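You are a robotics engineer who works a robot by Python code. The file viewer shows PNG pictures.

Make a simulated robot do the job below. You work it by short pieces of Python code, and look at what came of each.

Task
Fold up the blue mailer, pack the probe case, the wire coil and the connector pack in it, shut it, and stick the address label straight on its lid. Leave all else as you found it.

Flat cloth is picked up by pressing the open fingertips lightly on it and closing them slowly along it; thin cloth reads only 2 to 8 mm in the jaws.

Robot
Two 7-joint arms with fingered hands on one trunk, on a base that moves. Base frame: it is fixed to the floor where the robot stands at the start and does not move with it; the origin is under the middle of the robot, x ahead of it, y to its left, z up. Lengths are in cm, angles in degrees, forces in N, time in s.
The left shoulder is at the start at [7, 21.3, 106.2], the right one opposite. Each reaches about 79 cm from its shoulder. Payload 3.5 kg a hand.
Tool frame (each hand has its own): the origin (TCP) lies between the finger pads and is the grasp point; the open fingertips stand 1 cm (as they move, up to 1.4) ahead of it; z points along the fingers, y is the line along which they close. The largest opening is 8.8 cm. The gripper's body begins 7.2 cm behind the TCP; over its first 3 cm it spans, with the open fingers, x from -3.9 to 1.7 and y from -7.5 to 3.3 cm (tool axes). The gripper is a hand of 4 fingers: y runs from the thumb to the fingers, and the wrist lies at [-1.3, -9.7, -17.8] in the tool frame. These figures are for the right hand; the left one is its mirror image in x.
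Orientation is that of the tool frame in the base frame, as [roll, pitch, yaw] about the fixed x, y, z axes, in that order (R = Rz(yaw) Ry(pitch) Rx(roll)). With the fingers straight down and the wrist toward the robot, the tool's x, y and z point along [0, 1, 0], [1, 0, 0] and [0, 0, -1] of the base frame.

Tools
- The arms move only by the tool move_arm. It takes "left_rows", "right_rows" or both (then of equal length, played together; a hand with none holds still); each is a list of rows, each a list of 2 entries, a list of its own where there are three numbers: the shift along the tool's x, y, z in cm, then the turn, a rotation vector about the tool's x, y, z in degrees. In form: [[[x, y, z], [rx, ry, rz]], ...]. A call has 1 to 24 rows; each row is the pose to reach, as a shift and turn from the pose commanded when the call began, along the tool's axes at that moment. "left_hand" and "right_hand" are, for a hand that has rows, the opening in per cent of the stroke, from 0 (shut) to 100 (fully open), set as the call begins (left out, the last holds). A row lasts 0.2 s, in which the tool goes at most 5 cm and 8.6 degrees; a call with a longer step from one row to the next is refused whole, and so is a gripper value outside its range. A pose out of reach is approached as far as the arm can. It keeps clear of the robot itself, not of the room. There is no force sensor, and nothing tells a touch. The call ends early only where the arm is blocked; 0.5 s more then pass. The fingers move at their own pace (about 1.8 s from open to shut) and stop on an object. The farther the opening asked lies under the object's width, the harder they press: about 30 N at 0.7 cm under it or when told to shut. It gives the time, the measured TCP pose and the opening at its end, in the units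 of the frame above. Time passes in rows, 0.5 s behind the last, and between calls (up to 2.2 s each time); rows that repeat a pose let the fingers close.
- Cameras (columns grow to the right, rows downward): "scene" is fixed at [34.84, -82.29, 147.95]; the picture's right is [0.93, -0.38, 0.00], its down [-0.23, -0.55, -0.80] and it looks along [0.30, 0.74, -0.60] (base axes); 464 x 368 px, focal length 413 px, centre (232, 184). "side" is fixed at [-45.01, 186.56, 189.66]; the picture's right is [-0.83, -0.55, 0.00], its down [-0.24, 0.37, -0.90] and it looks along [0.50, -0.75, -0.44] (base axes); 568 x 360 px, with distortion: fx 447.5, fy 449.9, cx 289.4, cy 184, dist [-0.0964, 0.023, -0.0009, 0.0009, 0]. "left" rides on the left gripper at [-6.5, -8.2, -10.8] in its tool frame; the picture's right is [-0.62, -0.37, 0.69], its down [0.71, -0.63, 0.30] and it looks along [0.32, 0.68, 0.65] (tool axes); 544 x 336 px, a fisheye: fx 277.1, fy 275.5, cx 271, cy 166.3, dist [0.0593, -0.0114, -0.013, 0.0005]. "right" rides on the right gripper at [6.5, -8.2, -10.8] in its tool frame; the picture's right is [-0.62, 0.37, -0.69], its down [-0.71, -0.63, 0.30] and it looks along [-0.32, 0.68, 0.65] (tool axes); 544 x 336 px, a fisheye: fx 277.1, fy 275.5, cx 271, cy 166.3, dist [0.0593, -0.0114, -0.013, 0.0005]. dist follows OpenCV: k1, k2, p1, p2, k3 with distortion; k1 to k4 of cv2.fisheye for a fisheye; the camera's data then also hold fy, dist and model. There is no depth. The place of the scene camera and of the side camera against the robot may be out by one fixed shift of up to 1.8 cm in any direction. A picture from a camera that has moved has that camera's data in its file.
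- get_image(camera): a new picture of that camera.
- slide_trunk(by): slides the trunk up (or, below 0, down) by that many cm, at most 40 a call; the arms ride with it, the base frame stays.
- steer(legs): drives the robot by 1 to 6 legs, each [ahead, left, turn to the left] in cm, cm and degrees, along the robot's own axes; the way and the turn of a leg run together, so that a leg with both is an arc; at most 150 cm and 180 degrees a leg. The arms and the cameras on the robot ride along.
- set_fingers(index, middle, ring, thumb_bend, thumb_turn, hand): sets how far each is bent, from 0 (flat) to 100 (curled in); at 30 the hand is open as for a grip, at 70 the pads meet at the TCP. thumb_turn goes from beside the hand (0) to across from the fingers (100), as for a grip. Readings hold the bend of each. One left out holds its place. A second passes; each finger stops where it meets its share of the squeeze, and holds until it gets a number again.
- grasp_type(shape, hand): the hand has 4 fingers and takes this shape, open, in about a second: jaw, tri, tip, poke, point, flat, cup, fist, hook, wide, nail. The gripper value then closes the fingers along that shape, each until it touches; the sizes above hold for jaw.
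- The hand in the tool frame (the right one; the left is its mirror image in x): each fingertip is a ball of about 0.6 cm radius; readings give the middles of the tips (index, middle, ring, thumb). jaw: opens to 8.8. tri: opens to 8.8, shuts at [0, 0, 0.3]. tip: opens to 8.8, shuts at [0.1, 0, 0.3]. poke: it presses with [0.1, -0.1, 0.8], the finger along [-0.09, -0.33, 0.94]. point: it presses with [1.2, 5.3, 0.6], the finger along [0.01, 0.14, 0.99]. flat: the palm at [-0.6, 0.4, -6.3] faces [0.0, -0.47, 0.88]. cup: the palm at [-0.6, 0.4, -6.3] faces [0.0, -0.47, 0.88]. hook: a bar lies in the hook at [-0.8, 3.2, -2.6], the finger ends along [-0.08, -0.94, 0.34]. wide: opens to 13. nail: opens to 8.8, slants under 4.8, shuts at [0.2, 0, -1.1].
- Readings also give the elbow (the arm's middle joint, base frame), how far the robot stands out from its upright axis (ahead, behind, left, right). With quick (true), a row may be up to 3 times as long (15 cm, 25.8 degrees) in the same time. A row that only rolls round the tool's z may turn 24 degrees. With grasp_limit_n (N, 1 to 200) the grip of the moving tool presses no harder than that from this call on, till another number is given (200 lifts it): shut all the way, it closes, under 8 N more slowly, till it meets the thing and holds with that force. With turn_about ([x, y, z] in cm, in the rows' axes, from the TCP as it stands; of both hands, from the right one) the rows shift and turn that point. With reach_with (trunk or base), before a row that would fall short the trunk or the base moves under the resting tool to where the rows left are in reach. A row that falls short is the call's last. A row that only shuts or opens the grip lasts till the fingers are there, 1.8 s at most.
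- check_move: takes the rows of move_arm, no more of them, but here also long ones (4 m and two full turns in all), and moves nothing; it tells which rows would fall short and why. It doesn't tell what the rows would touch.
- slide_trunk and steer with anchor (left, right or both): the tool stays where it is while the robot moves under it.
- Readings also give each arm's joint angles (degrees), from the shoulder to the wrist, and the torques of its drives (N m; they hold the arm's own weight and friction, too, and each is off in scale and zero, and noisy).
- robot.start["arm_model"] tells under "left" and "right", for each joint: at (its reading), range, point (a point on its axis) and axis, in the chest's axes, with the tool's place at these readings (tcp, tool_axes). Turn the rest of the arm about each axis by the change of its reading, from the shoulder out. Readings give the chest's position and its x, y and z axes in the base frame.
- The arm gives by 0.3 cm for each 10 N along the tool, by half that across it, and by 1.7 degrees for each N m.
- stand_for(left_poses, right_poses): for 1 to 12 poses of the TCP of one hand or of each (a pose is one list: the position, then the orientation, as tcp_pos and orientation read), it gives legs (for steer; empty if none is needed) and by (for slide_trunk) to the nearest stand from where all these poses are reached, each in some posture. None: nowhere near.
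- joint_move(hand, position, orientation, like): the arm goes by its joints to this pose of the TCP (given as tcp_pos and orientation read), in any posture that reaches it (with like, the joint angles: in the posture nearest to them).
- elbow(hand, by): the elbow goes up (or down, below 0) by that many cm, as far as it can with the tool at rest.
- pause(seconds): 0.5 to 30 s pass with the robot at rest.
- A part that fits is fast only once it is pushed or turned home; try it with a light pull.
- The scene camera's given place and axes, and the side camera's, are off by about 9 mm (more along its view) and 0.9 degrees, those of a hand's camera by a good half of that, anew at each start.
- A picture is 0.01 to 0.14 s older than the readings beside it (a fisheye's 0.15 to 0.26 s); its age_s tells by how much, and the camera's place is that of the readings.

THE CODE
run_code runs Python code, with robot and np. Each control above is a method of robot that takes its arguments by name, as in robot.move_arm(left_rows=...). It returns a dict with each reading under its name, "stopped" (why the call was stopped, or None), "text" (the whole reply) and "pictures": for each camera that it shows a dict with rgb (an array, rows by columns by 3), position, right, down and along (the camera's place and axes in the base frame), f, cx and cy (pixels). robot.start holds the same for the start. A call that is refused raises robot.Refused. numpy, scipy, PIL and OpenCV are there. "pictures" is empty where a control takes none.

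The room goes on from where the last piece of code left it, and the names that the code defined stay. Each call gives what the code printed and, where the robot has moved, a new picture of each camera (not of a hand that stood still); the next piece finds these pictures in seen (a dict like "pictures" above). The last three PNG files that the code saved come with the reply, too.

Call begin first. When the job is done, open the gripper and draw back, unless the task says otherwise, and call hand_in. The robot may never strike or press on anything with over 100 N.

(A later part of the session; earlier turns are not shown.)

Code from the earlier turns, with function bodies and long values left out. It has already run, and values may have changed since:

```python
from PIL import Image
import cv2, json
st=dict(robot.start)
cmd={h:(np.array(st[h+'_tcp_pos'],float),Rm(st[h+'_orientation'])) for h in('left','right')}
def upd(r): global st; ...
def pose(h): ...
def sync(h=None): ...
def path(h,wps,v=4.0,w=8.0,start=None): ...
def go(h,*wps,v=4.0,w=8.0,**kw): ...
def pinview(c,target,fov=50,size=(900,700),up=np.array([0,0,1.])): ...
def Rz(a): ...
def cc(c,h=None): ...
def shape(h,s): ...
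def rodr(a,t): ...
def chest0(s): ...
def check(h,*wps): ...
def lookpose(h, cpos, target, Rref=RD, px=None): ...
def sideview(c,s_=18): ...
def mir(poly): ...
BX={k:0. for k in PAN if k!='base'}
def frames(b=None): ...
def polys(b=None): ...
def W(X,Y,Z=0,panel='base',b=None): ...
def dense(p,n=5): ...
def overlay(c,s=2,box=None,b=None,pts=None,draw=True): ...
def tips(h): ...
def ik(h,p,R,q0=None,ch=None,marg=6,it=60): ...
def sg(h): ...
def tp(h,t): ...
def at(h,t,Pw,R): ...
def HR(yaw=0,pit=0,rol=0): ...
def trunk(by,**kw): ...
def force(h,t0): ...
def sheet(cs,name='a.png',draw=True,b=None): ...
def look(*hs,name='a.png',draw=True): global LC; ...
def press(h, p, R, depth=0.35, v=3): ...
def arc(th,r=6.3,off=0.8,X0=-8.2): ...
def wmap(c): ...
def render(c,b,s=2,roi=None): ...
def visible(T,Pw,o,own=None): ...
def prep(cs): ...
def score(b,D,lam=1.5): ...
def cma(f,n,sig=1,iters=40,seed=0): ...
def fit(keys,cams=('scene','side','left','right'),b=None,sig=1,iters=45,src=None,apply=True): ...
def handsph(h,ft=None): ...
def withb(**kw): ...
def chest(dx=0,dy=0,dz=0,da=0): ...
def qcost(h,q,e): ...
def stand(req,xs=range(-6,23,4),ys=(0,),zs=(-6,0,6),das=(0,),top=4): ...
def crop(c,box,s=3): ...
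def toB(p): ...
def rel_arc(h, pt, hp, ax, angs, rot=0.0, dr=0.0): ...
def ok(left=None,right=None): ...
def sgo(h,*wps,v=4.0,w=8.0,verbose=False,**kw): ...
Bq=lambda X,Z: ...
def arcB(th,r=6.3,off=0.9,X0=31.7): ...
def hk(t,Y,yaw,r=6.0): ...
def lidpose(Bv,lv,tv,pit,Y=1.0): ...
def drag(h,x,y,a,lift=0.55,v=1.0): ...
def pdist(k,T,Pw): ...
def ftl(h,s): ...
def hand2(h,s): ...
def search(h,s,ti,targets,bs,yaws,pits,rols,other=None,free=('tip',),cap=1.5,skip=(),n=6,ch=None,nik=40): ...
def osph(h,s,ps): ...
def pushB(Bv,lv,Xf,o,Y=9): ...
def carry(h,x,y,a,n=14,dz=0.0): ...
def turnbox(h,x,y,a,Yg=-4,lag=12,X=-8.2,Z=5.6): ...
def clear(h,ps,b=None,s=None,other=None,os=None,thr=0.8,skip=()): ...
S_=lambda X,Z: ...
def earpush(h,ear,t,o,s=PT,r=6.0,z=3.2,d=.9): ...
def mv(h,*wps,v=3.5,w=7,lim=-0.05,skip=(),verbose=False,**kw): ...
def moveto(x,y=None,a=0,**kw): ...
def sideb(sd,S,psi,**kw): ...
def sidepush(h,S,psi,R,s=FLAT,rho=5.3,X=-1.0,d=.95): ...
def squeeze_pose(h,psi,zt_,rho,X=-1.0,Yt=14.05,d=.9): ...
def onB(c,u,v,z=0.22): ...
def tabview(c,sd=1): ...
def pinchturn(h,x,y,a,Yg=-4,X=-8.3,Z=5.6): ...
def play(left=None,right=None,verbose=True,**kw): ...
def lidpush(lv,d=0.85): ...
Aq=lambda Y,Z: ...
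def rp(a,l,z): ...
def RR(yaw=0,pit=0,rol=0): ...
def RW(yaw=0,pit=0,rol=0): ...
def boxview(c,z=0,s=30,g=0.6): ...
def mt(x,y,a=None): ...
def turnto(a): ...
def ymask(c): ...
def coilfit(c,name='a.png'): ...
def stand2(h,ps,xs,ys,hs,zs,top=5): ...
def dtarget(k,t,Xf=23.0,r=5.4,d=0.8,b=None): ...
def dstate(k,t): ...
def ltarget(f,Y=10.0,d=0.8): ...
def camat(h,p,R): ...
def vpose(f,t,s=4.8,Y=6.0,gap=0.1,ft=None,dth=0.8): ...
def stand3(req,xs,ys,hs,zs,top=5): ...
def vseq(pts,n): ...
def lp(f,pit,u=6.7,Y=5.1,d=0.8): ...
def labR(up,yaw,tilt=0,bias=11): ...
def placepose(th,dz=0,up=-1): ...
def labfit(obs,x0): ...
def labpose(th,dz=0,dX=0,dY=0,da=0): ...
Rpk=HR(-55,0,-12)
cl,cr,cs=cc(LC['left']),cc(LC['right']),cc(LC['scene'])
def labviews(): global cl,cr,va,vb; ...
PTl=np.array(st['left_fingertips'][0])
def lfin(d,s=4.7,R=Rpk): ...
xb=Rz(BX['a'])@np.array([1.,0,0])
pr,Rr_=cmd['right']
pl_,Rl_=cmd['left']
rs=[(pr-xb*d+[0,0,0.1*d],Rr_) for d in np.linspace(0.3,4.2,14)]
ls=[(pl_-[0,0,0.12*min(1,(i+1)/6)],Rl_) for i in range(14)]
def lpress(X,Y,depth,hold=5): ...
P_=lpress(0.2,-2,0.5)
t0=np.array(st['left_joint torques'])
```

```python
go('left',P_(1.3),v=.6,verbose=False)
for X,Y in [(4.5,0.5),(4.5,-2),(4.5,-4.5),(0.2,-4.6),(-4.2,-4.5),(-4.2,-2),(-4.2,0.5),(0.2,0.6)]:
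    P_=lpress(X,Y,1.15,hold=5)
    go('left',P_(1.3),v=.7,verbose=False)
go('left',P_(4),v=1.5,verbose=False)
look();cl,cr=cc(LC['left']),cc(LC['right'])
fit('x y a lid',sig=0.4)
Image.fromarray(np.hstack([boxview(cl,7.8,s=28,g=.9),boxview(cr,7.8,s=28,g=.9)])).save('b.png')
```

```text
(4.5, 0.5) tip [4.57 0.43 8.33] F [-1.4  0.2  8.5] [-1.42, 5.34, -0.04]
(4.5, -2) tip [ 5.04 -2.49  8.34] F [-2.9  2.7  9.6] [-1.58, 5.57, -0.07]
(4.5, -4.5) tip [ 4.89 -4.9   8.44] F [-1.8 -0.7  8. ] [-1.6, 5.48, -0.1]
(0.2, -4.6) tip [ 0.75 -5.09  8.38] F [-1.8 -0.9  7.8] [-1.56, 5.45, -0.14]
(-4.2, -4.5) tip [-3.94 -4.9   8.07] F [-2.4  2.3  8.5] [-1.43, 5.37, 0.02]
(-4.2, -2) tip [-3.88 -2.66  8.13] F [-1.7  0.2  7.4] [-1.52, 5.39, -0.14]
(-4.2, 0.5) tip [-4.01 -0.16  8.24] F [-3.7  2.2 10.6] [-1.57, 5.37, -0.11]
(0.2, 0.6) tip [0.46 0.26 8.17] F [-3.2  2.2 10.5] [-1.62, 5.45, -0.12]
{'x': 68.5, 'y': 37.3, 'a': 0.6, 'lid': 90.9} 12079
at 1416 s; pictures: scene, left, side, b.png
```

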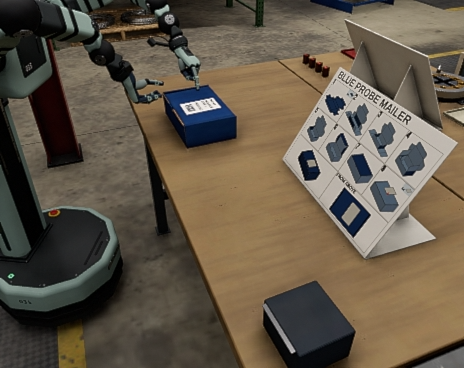

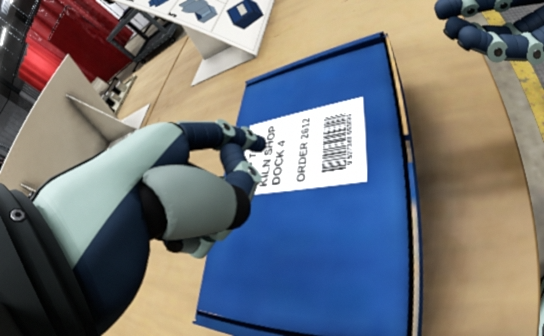

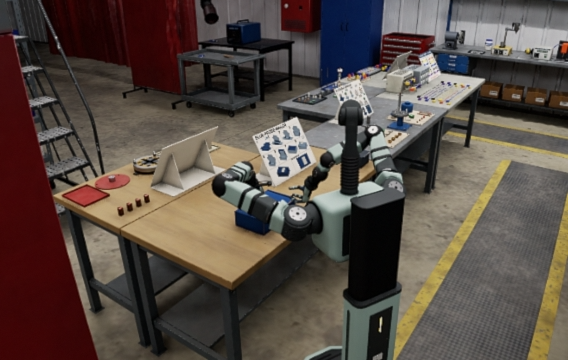

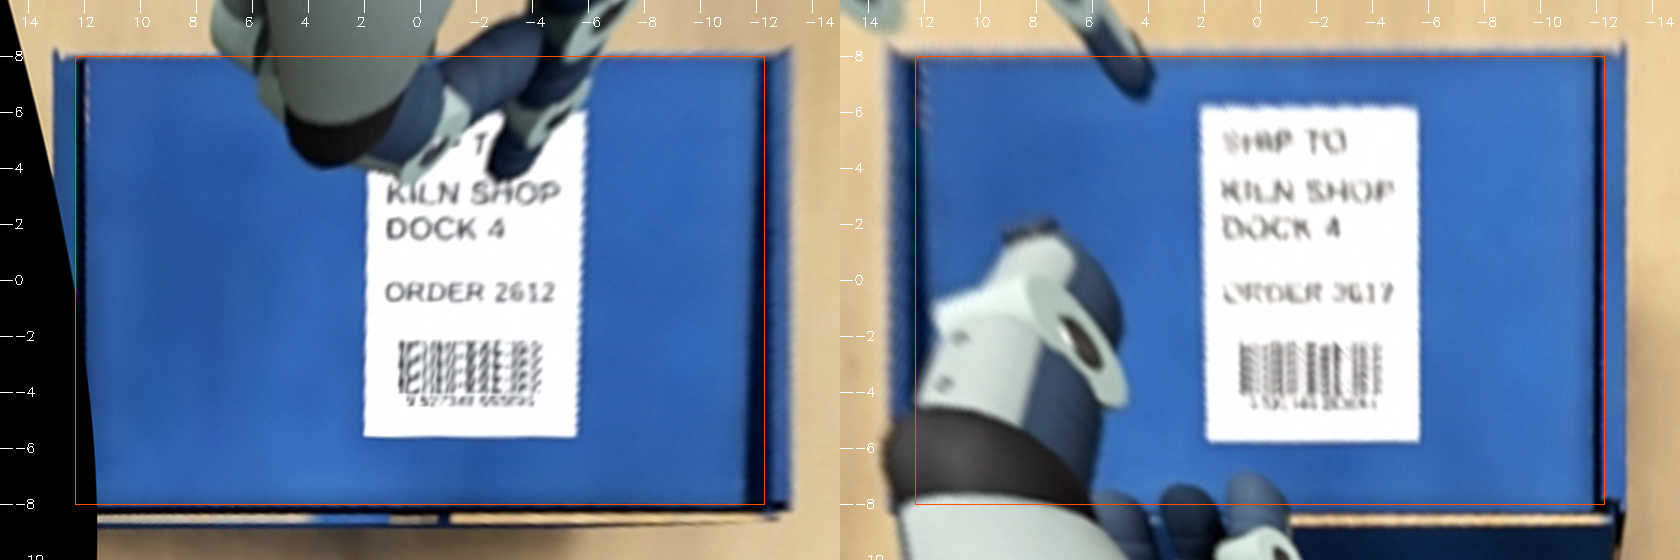

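```python
before=cc(LC['right'])
P_=lpress(0.2,-2.3,0.42,hold=1)
yb=Rz(BX['a'])@np.array([0,1.,0]);t0=np.array(st['left_joint torques'])
go('left',(cmd['left'][0]+yb*1.4,None),v=.25,verbose=False)
print('tip',toB(tips('left')[0]).round(2),force('left',t0).round(1))
go('left',(cmd['left'][0]+[0,0,1.5],None),v=.7,verbose=False);go('left',(cmd['left'][0]+[0,3,3],None),v=1.5,verbose=False)
look();after=cc(LC['right'])
Image.fromarray(np.hstack([boxview(before,7.8,s=28,g=.9),boxview(after,7.8,s=28,g=.9)])).save('b.png')
```

```text
(0.2, -2.3) tip [ 0.62 -2.44  8.35] F [-0.7 -1.2  2.5] [-1.39, 5.37, -0.02]
tip [ 0.59 -1.25  8.28] [ 2.8 -1.6 -2.1]
at 1423 s; pictures: scene, left, side, b.png
```

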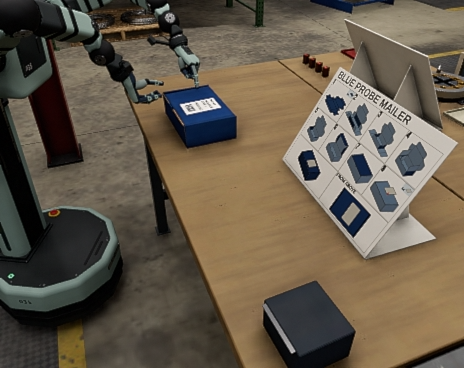

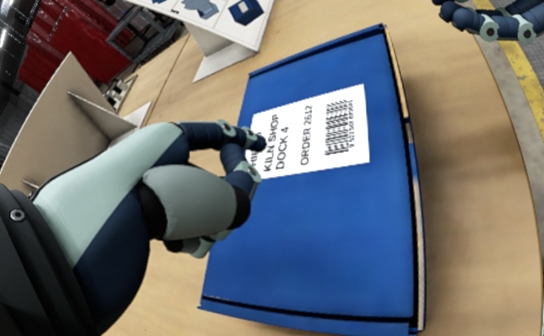

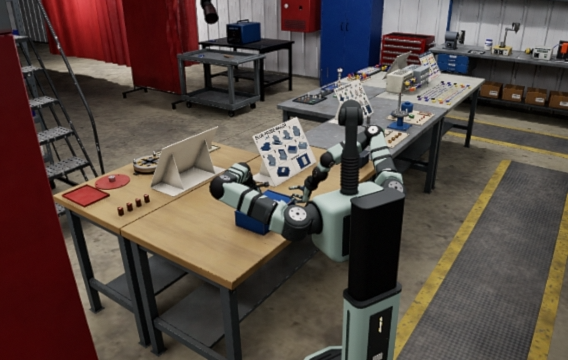

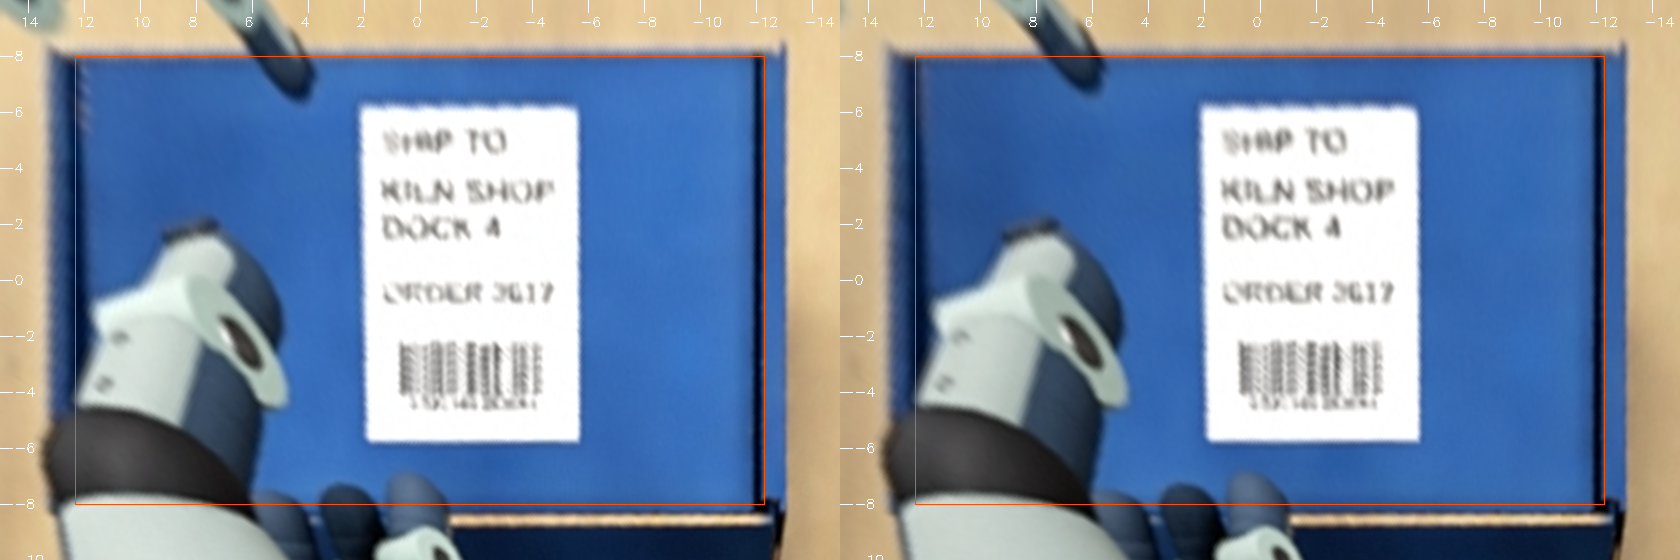

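```python
P_=lpress(0.0,-1.8,1.7,hold=12)
go('left',P_(1.3),v=.7,verbose=False)
mv('left',P_(6),(W(-2,16,20),HR(-40,0,-8)),lim=0.3)
shape('left','jaw')
sgo('right',(cmd['right'][0]+[-4,-4,4],None),v=2.5)
shape('right','jaw')
upd(robot.pause(seconds=5))
look();cl,cr=cc(LC['left']),cc(LC['right'])
fit('x y a lid',sig=0.4)
va=pinview(cl,W(0,0,5),fov=70,size=(900,750));vb=pinview(cr,W(0,0,5),fov=70,size=(900,750))
Image.fromarray(np.hstack([va['rgb'],vb['rgb']])).save('a.png')
Image.fromarray(np.hstack([boxview(cl,7.8,s=28,g=.9),boxview(cr,7.8,s=28,g=.9)])).save('b.png')
```

```text
(0.0, -1.8) tip [ 0.51 -2.43  8.21] F [-2.3  6.3 12.9] [-1.96, 5.74, -0.26]
{'x': 68.5, 'y': 37.0, 'a': 0.8, 'lid': 92.3} 9079
at 1441 s; pictures: scene, right, left, side, a.png, b.png
```

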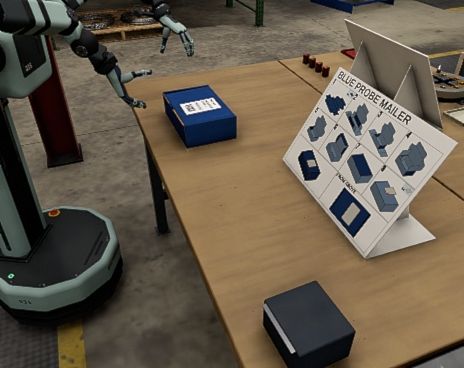

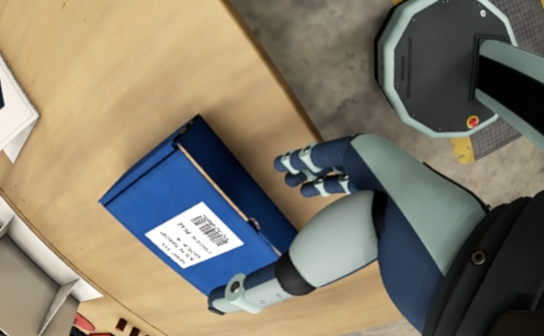

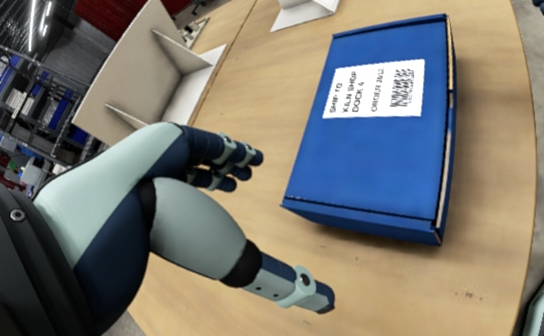

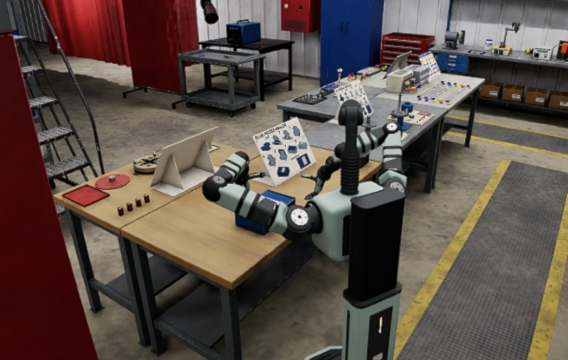

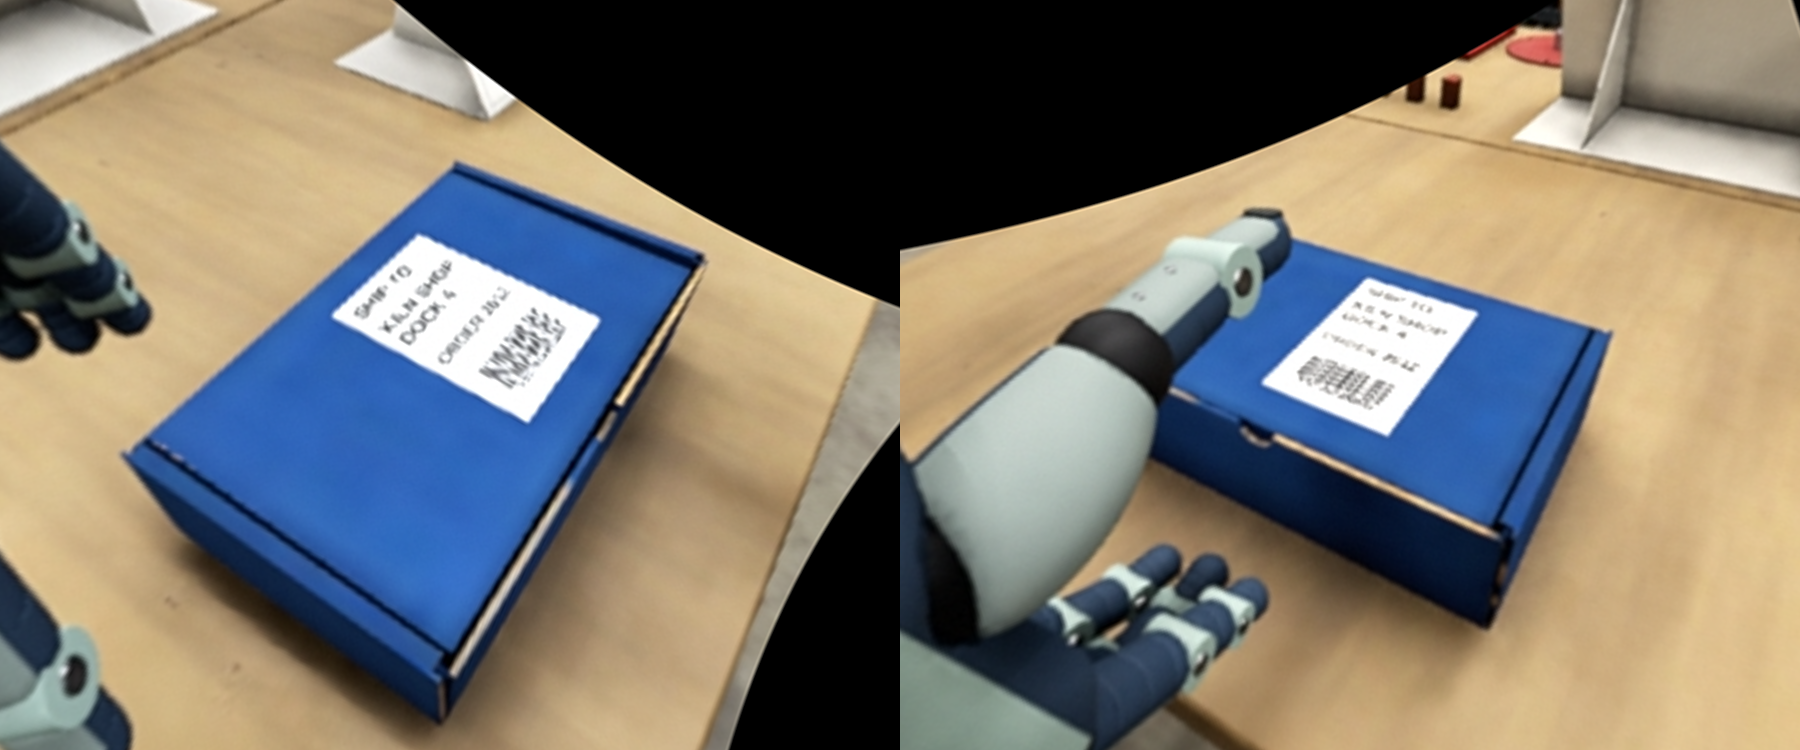

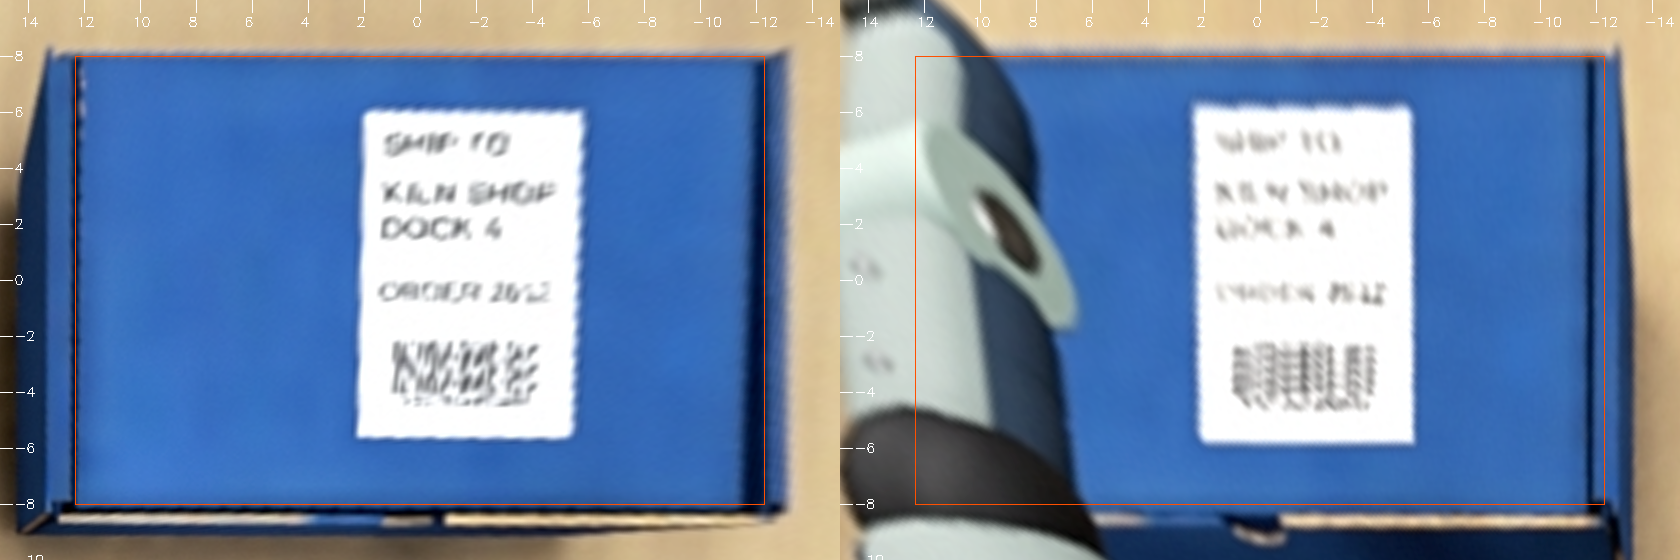

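```python
mt(-16,52)
upd(robot.pause(seconds=10))
look()
S0=robot.start['pictures']
top=np.hstack([cv2.resize(S0['scene']['rgb'],None,fx=1.9,fy=1.9),cv2.resize(LC['scene']['rgb'],None,fx=1.9,fy=1.9)])
Image.fromarray(top).save('a.png')
bx=(40,40,460,290)
Image.fromarray(np.hstack([crop(S0['side'],bx,2.2),crop(LC['side'],bx,2.2)])).save('b.png')
print(fit('x y a lid',cams=('scene','side'),sig=0.4,apply=False)['lid'],pose('left')[0],pose('right')[0],st['left_gripper_width'],st['right_gripper_width'])
```

```text
t=1445.1 stop=None
 left: [ 41.94  44.91 100.1 ] [179.9   7.8  50.3] w=8.6 err=[0. 0. 0.] rot=[0. 0. 0.]
 right: [26.78 21.3  98.83] [-107.6    1.   -86.7] w=8.06 err=[0. 0. 0.] rot=[0. 0. 0.] [-16.23, 52.34, -27.0]
{'x': 68.3, 'y': 37.1, 'a': -0.1, 'lid': 90.9} 3904
90.89967428579055 [ 41.93  44.91 100.1 ] [26.78 21.29 98.85] 8.6 8.06
at 1456 s; pictures: scene, right, left, side, a.png, b.png
```

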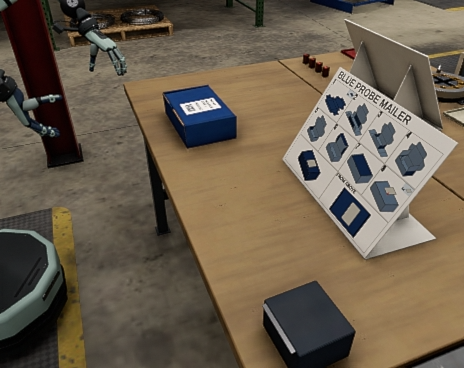

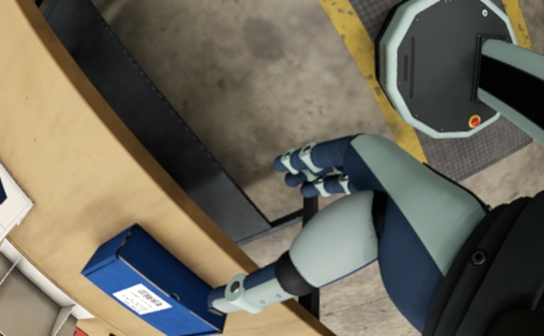

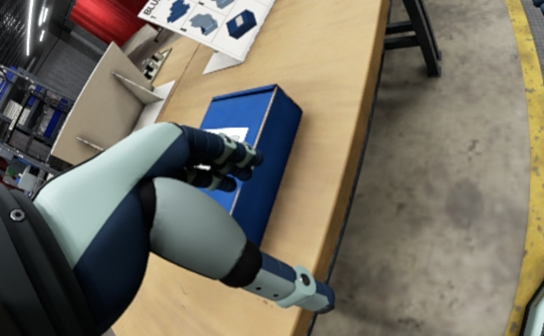

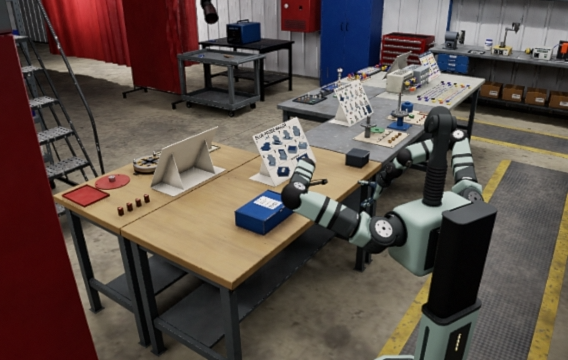

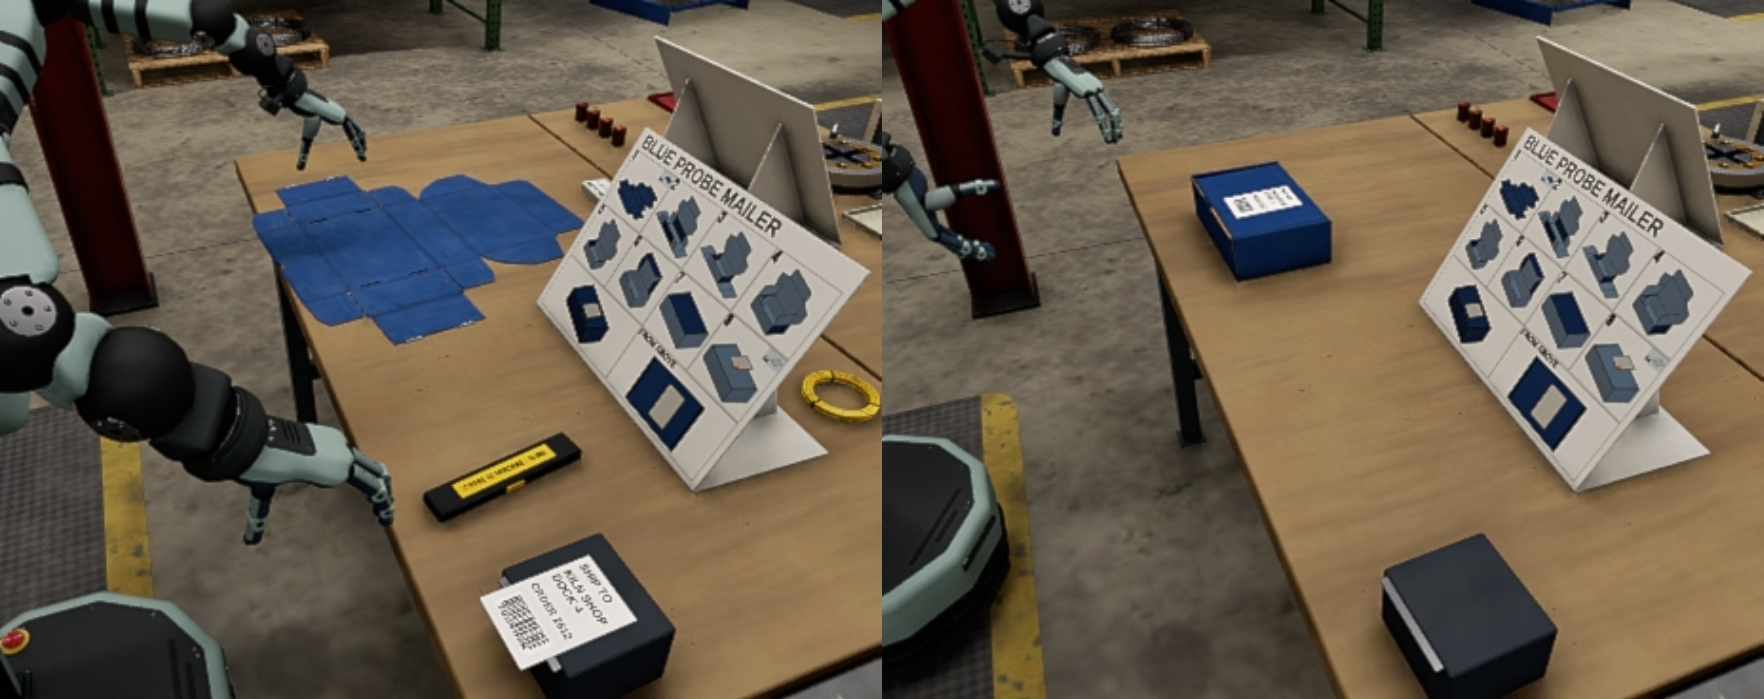

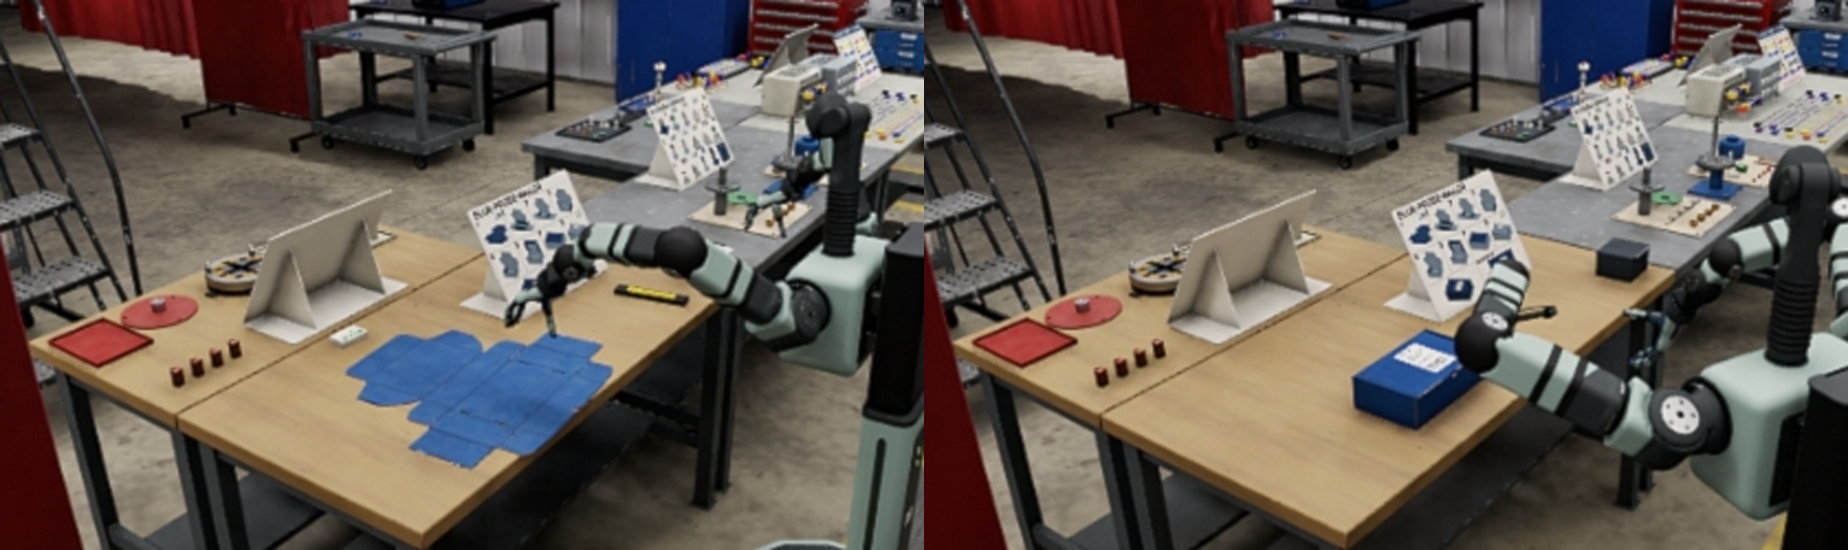

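Request:
hand_in()

```text
Handed in.
```

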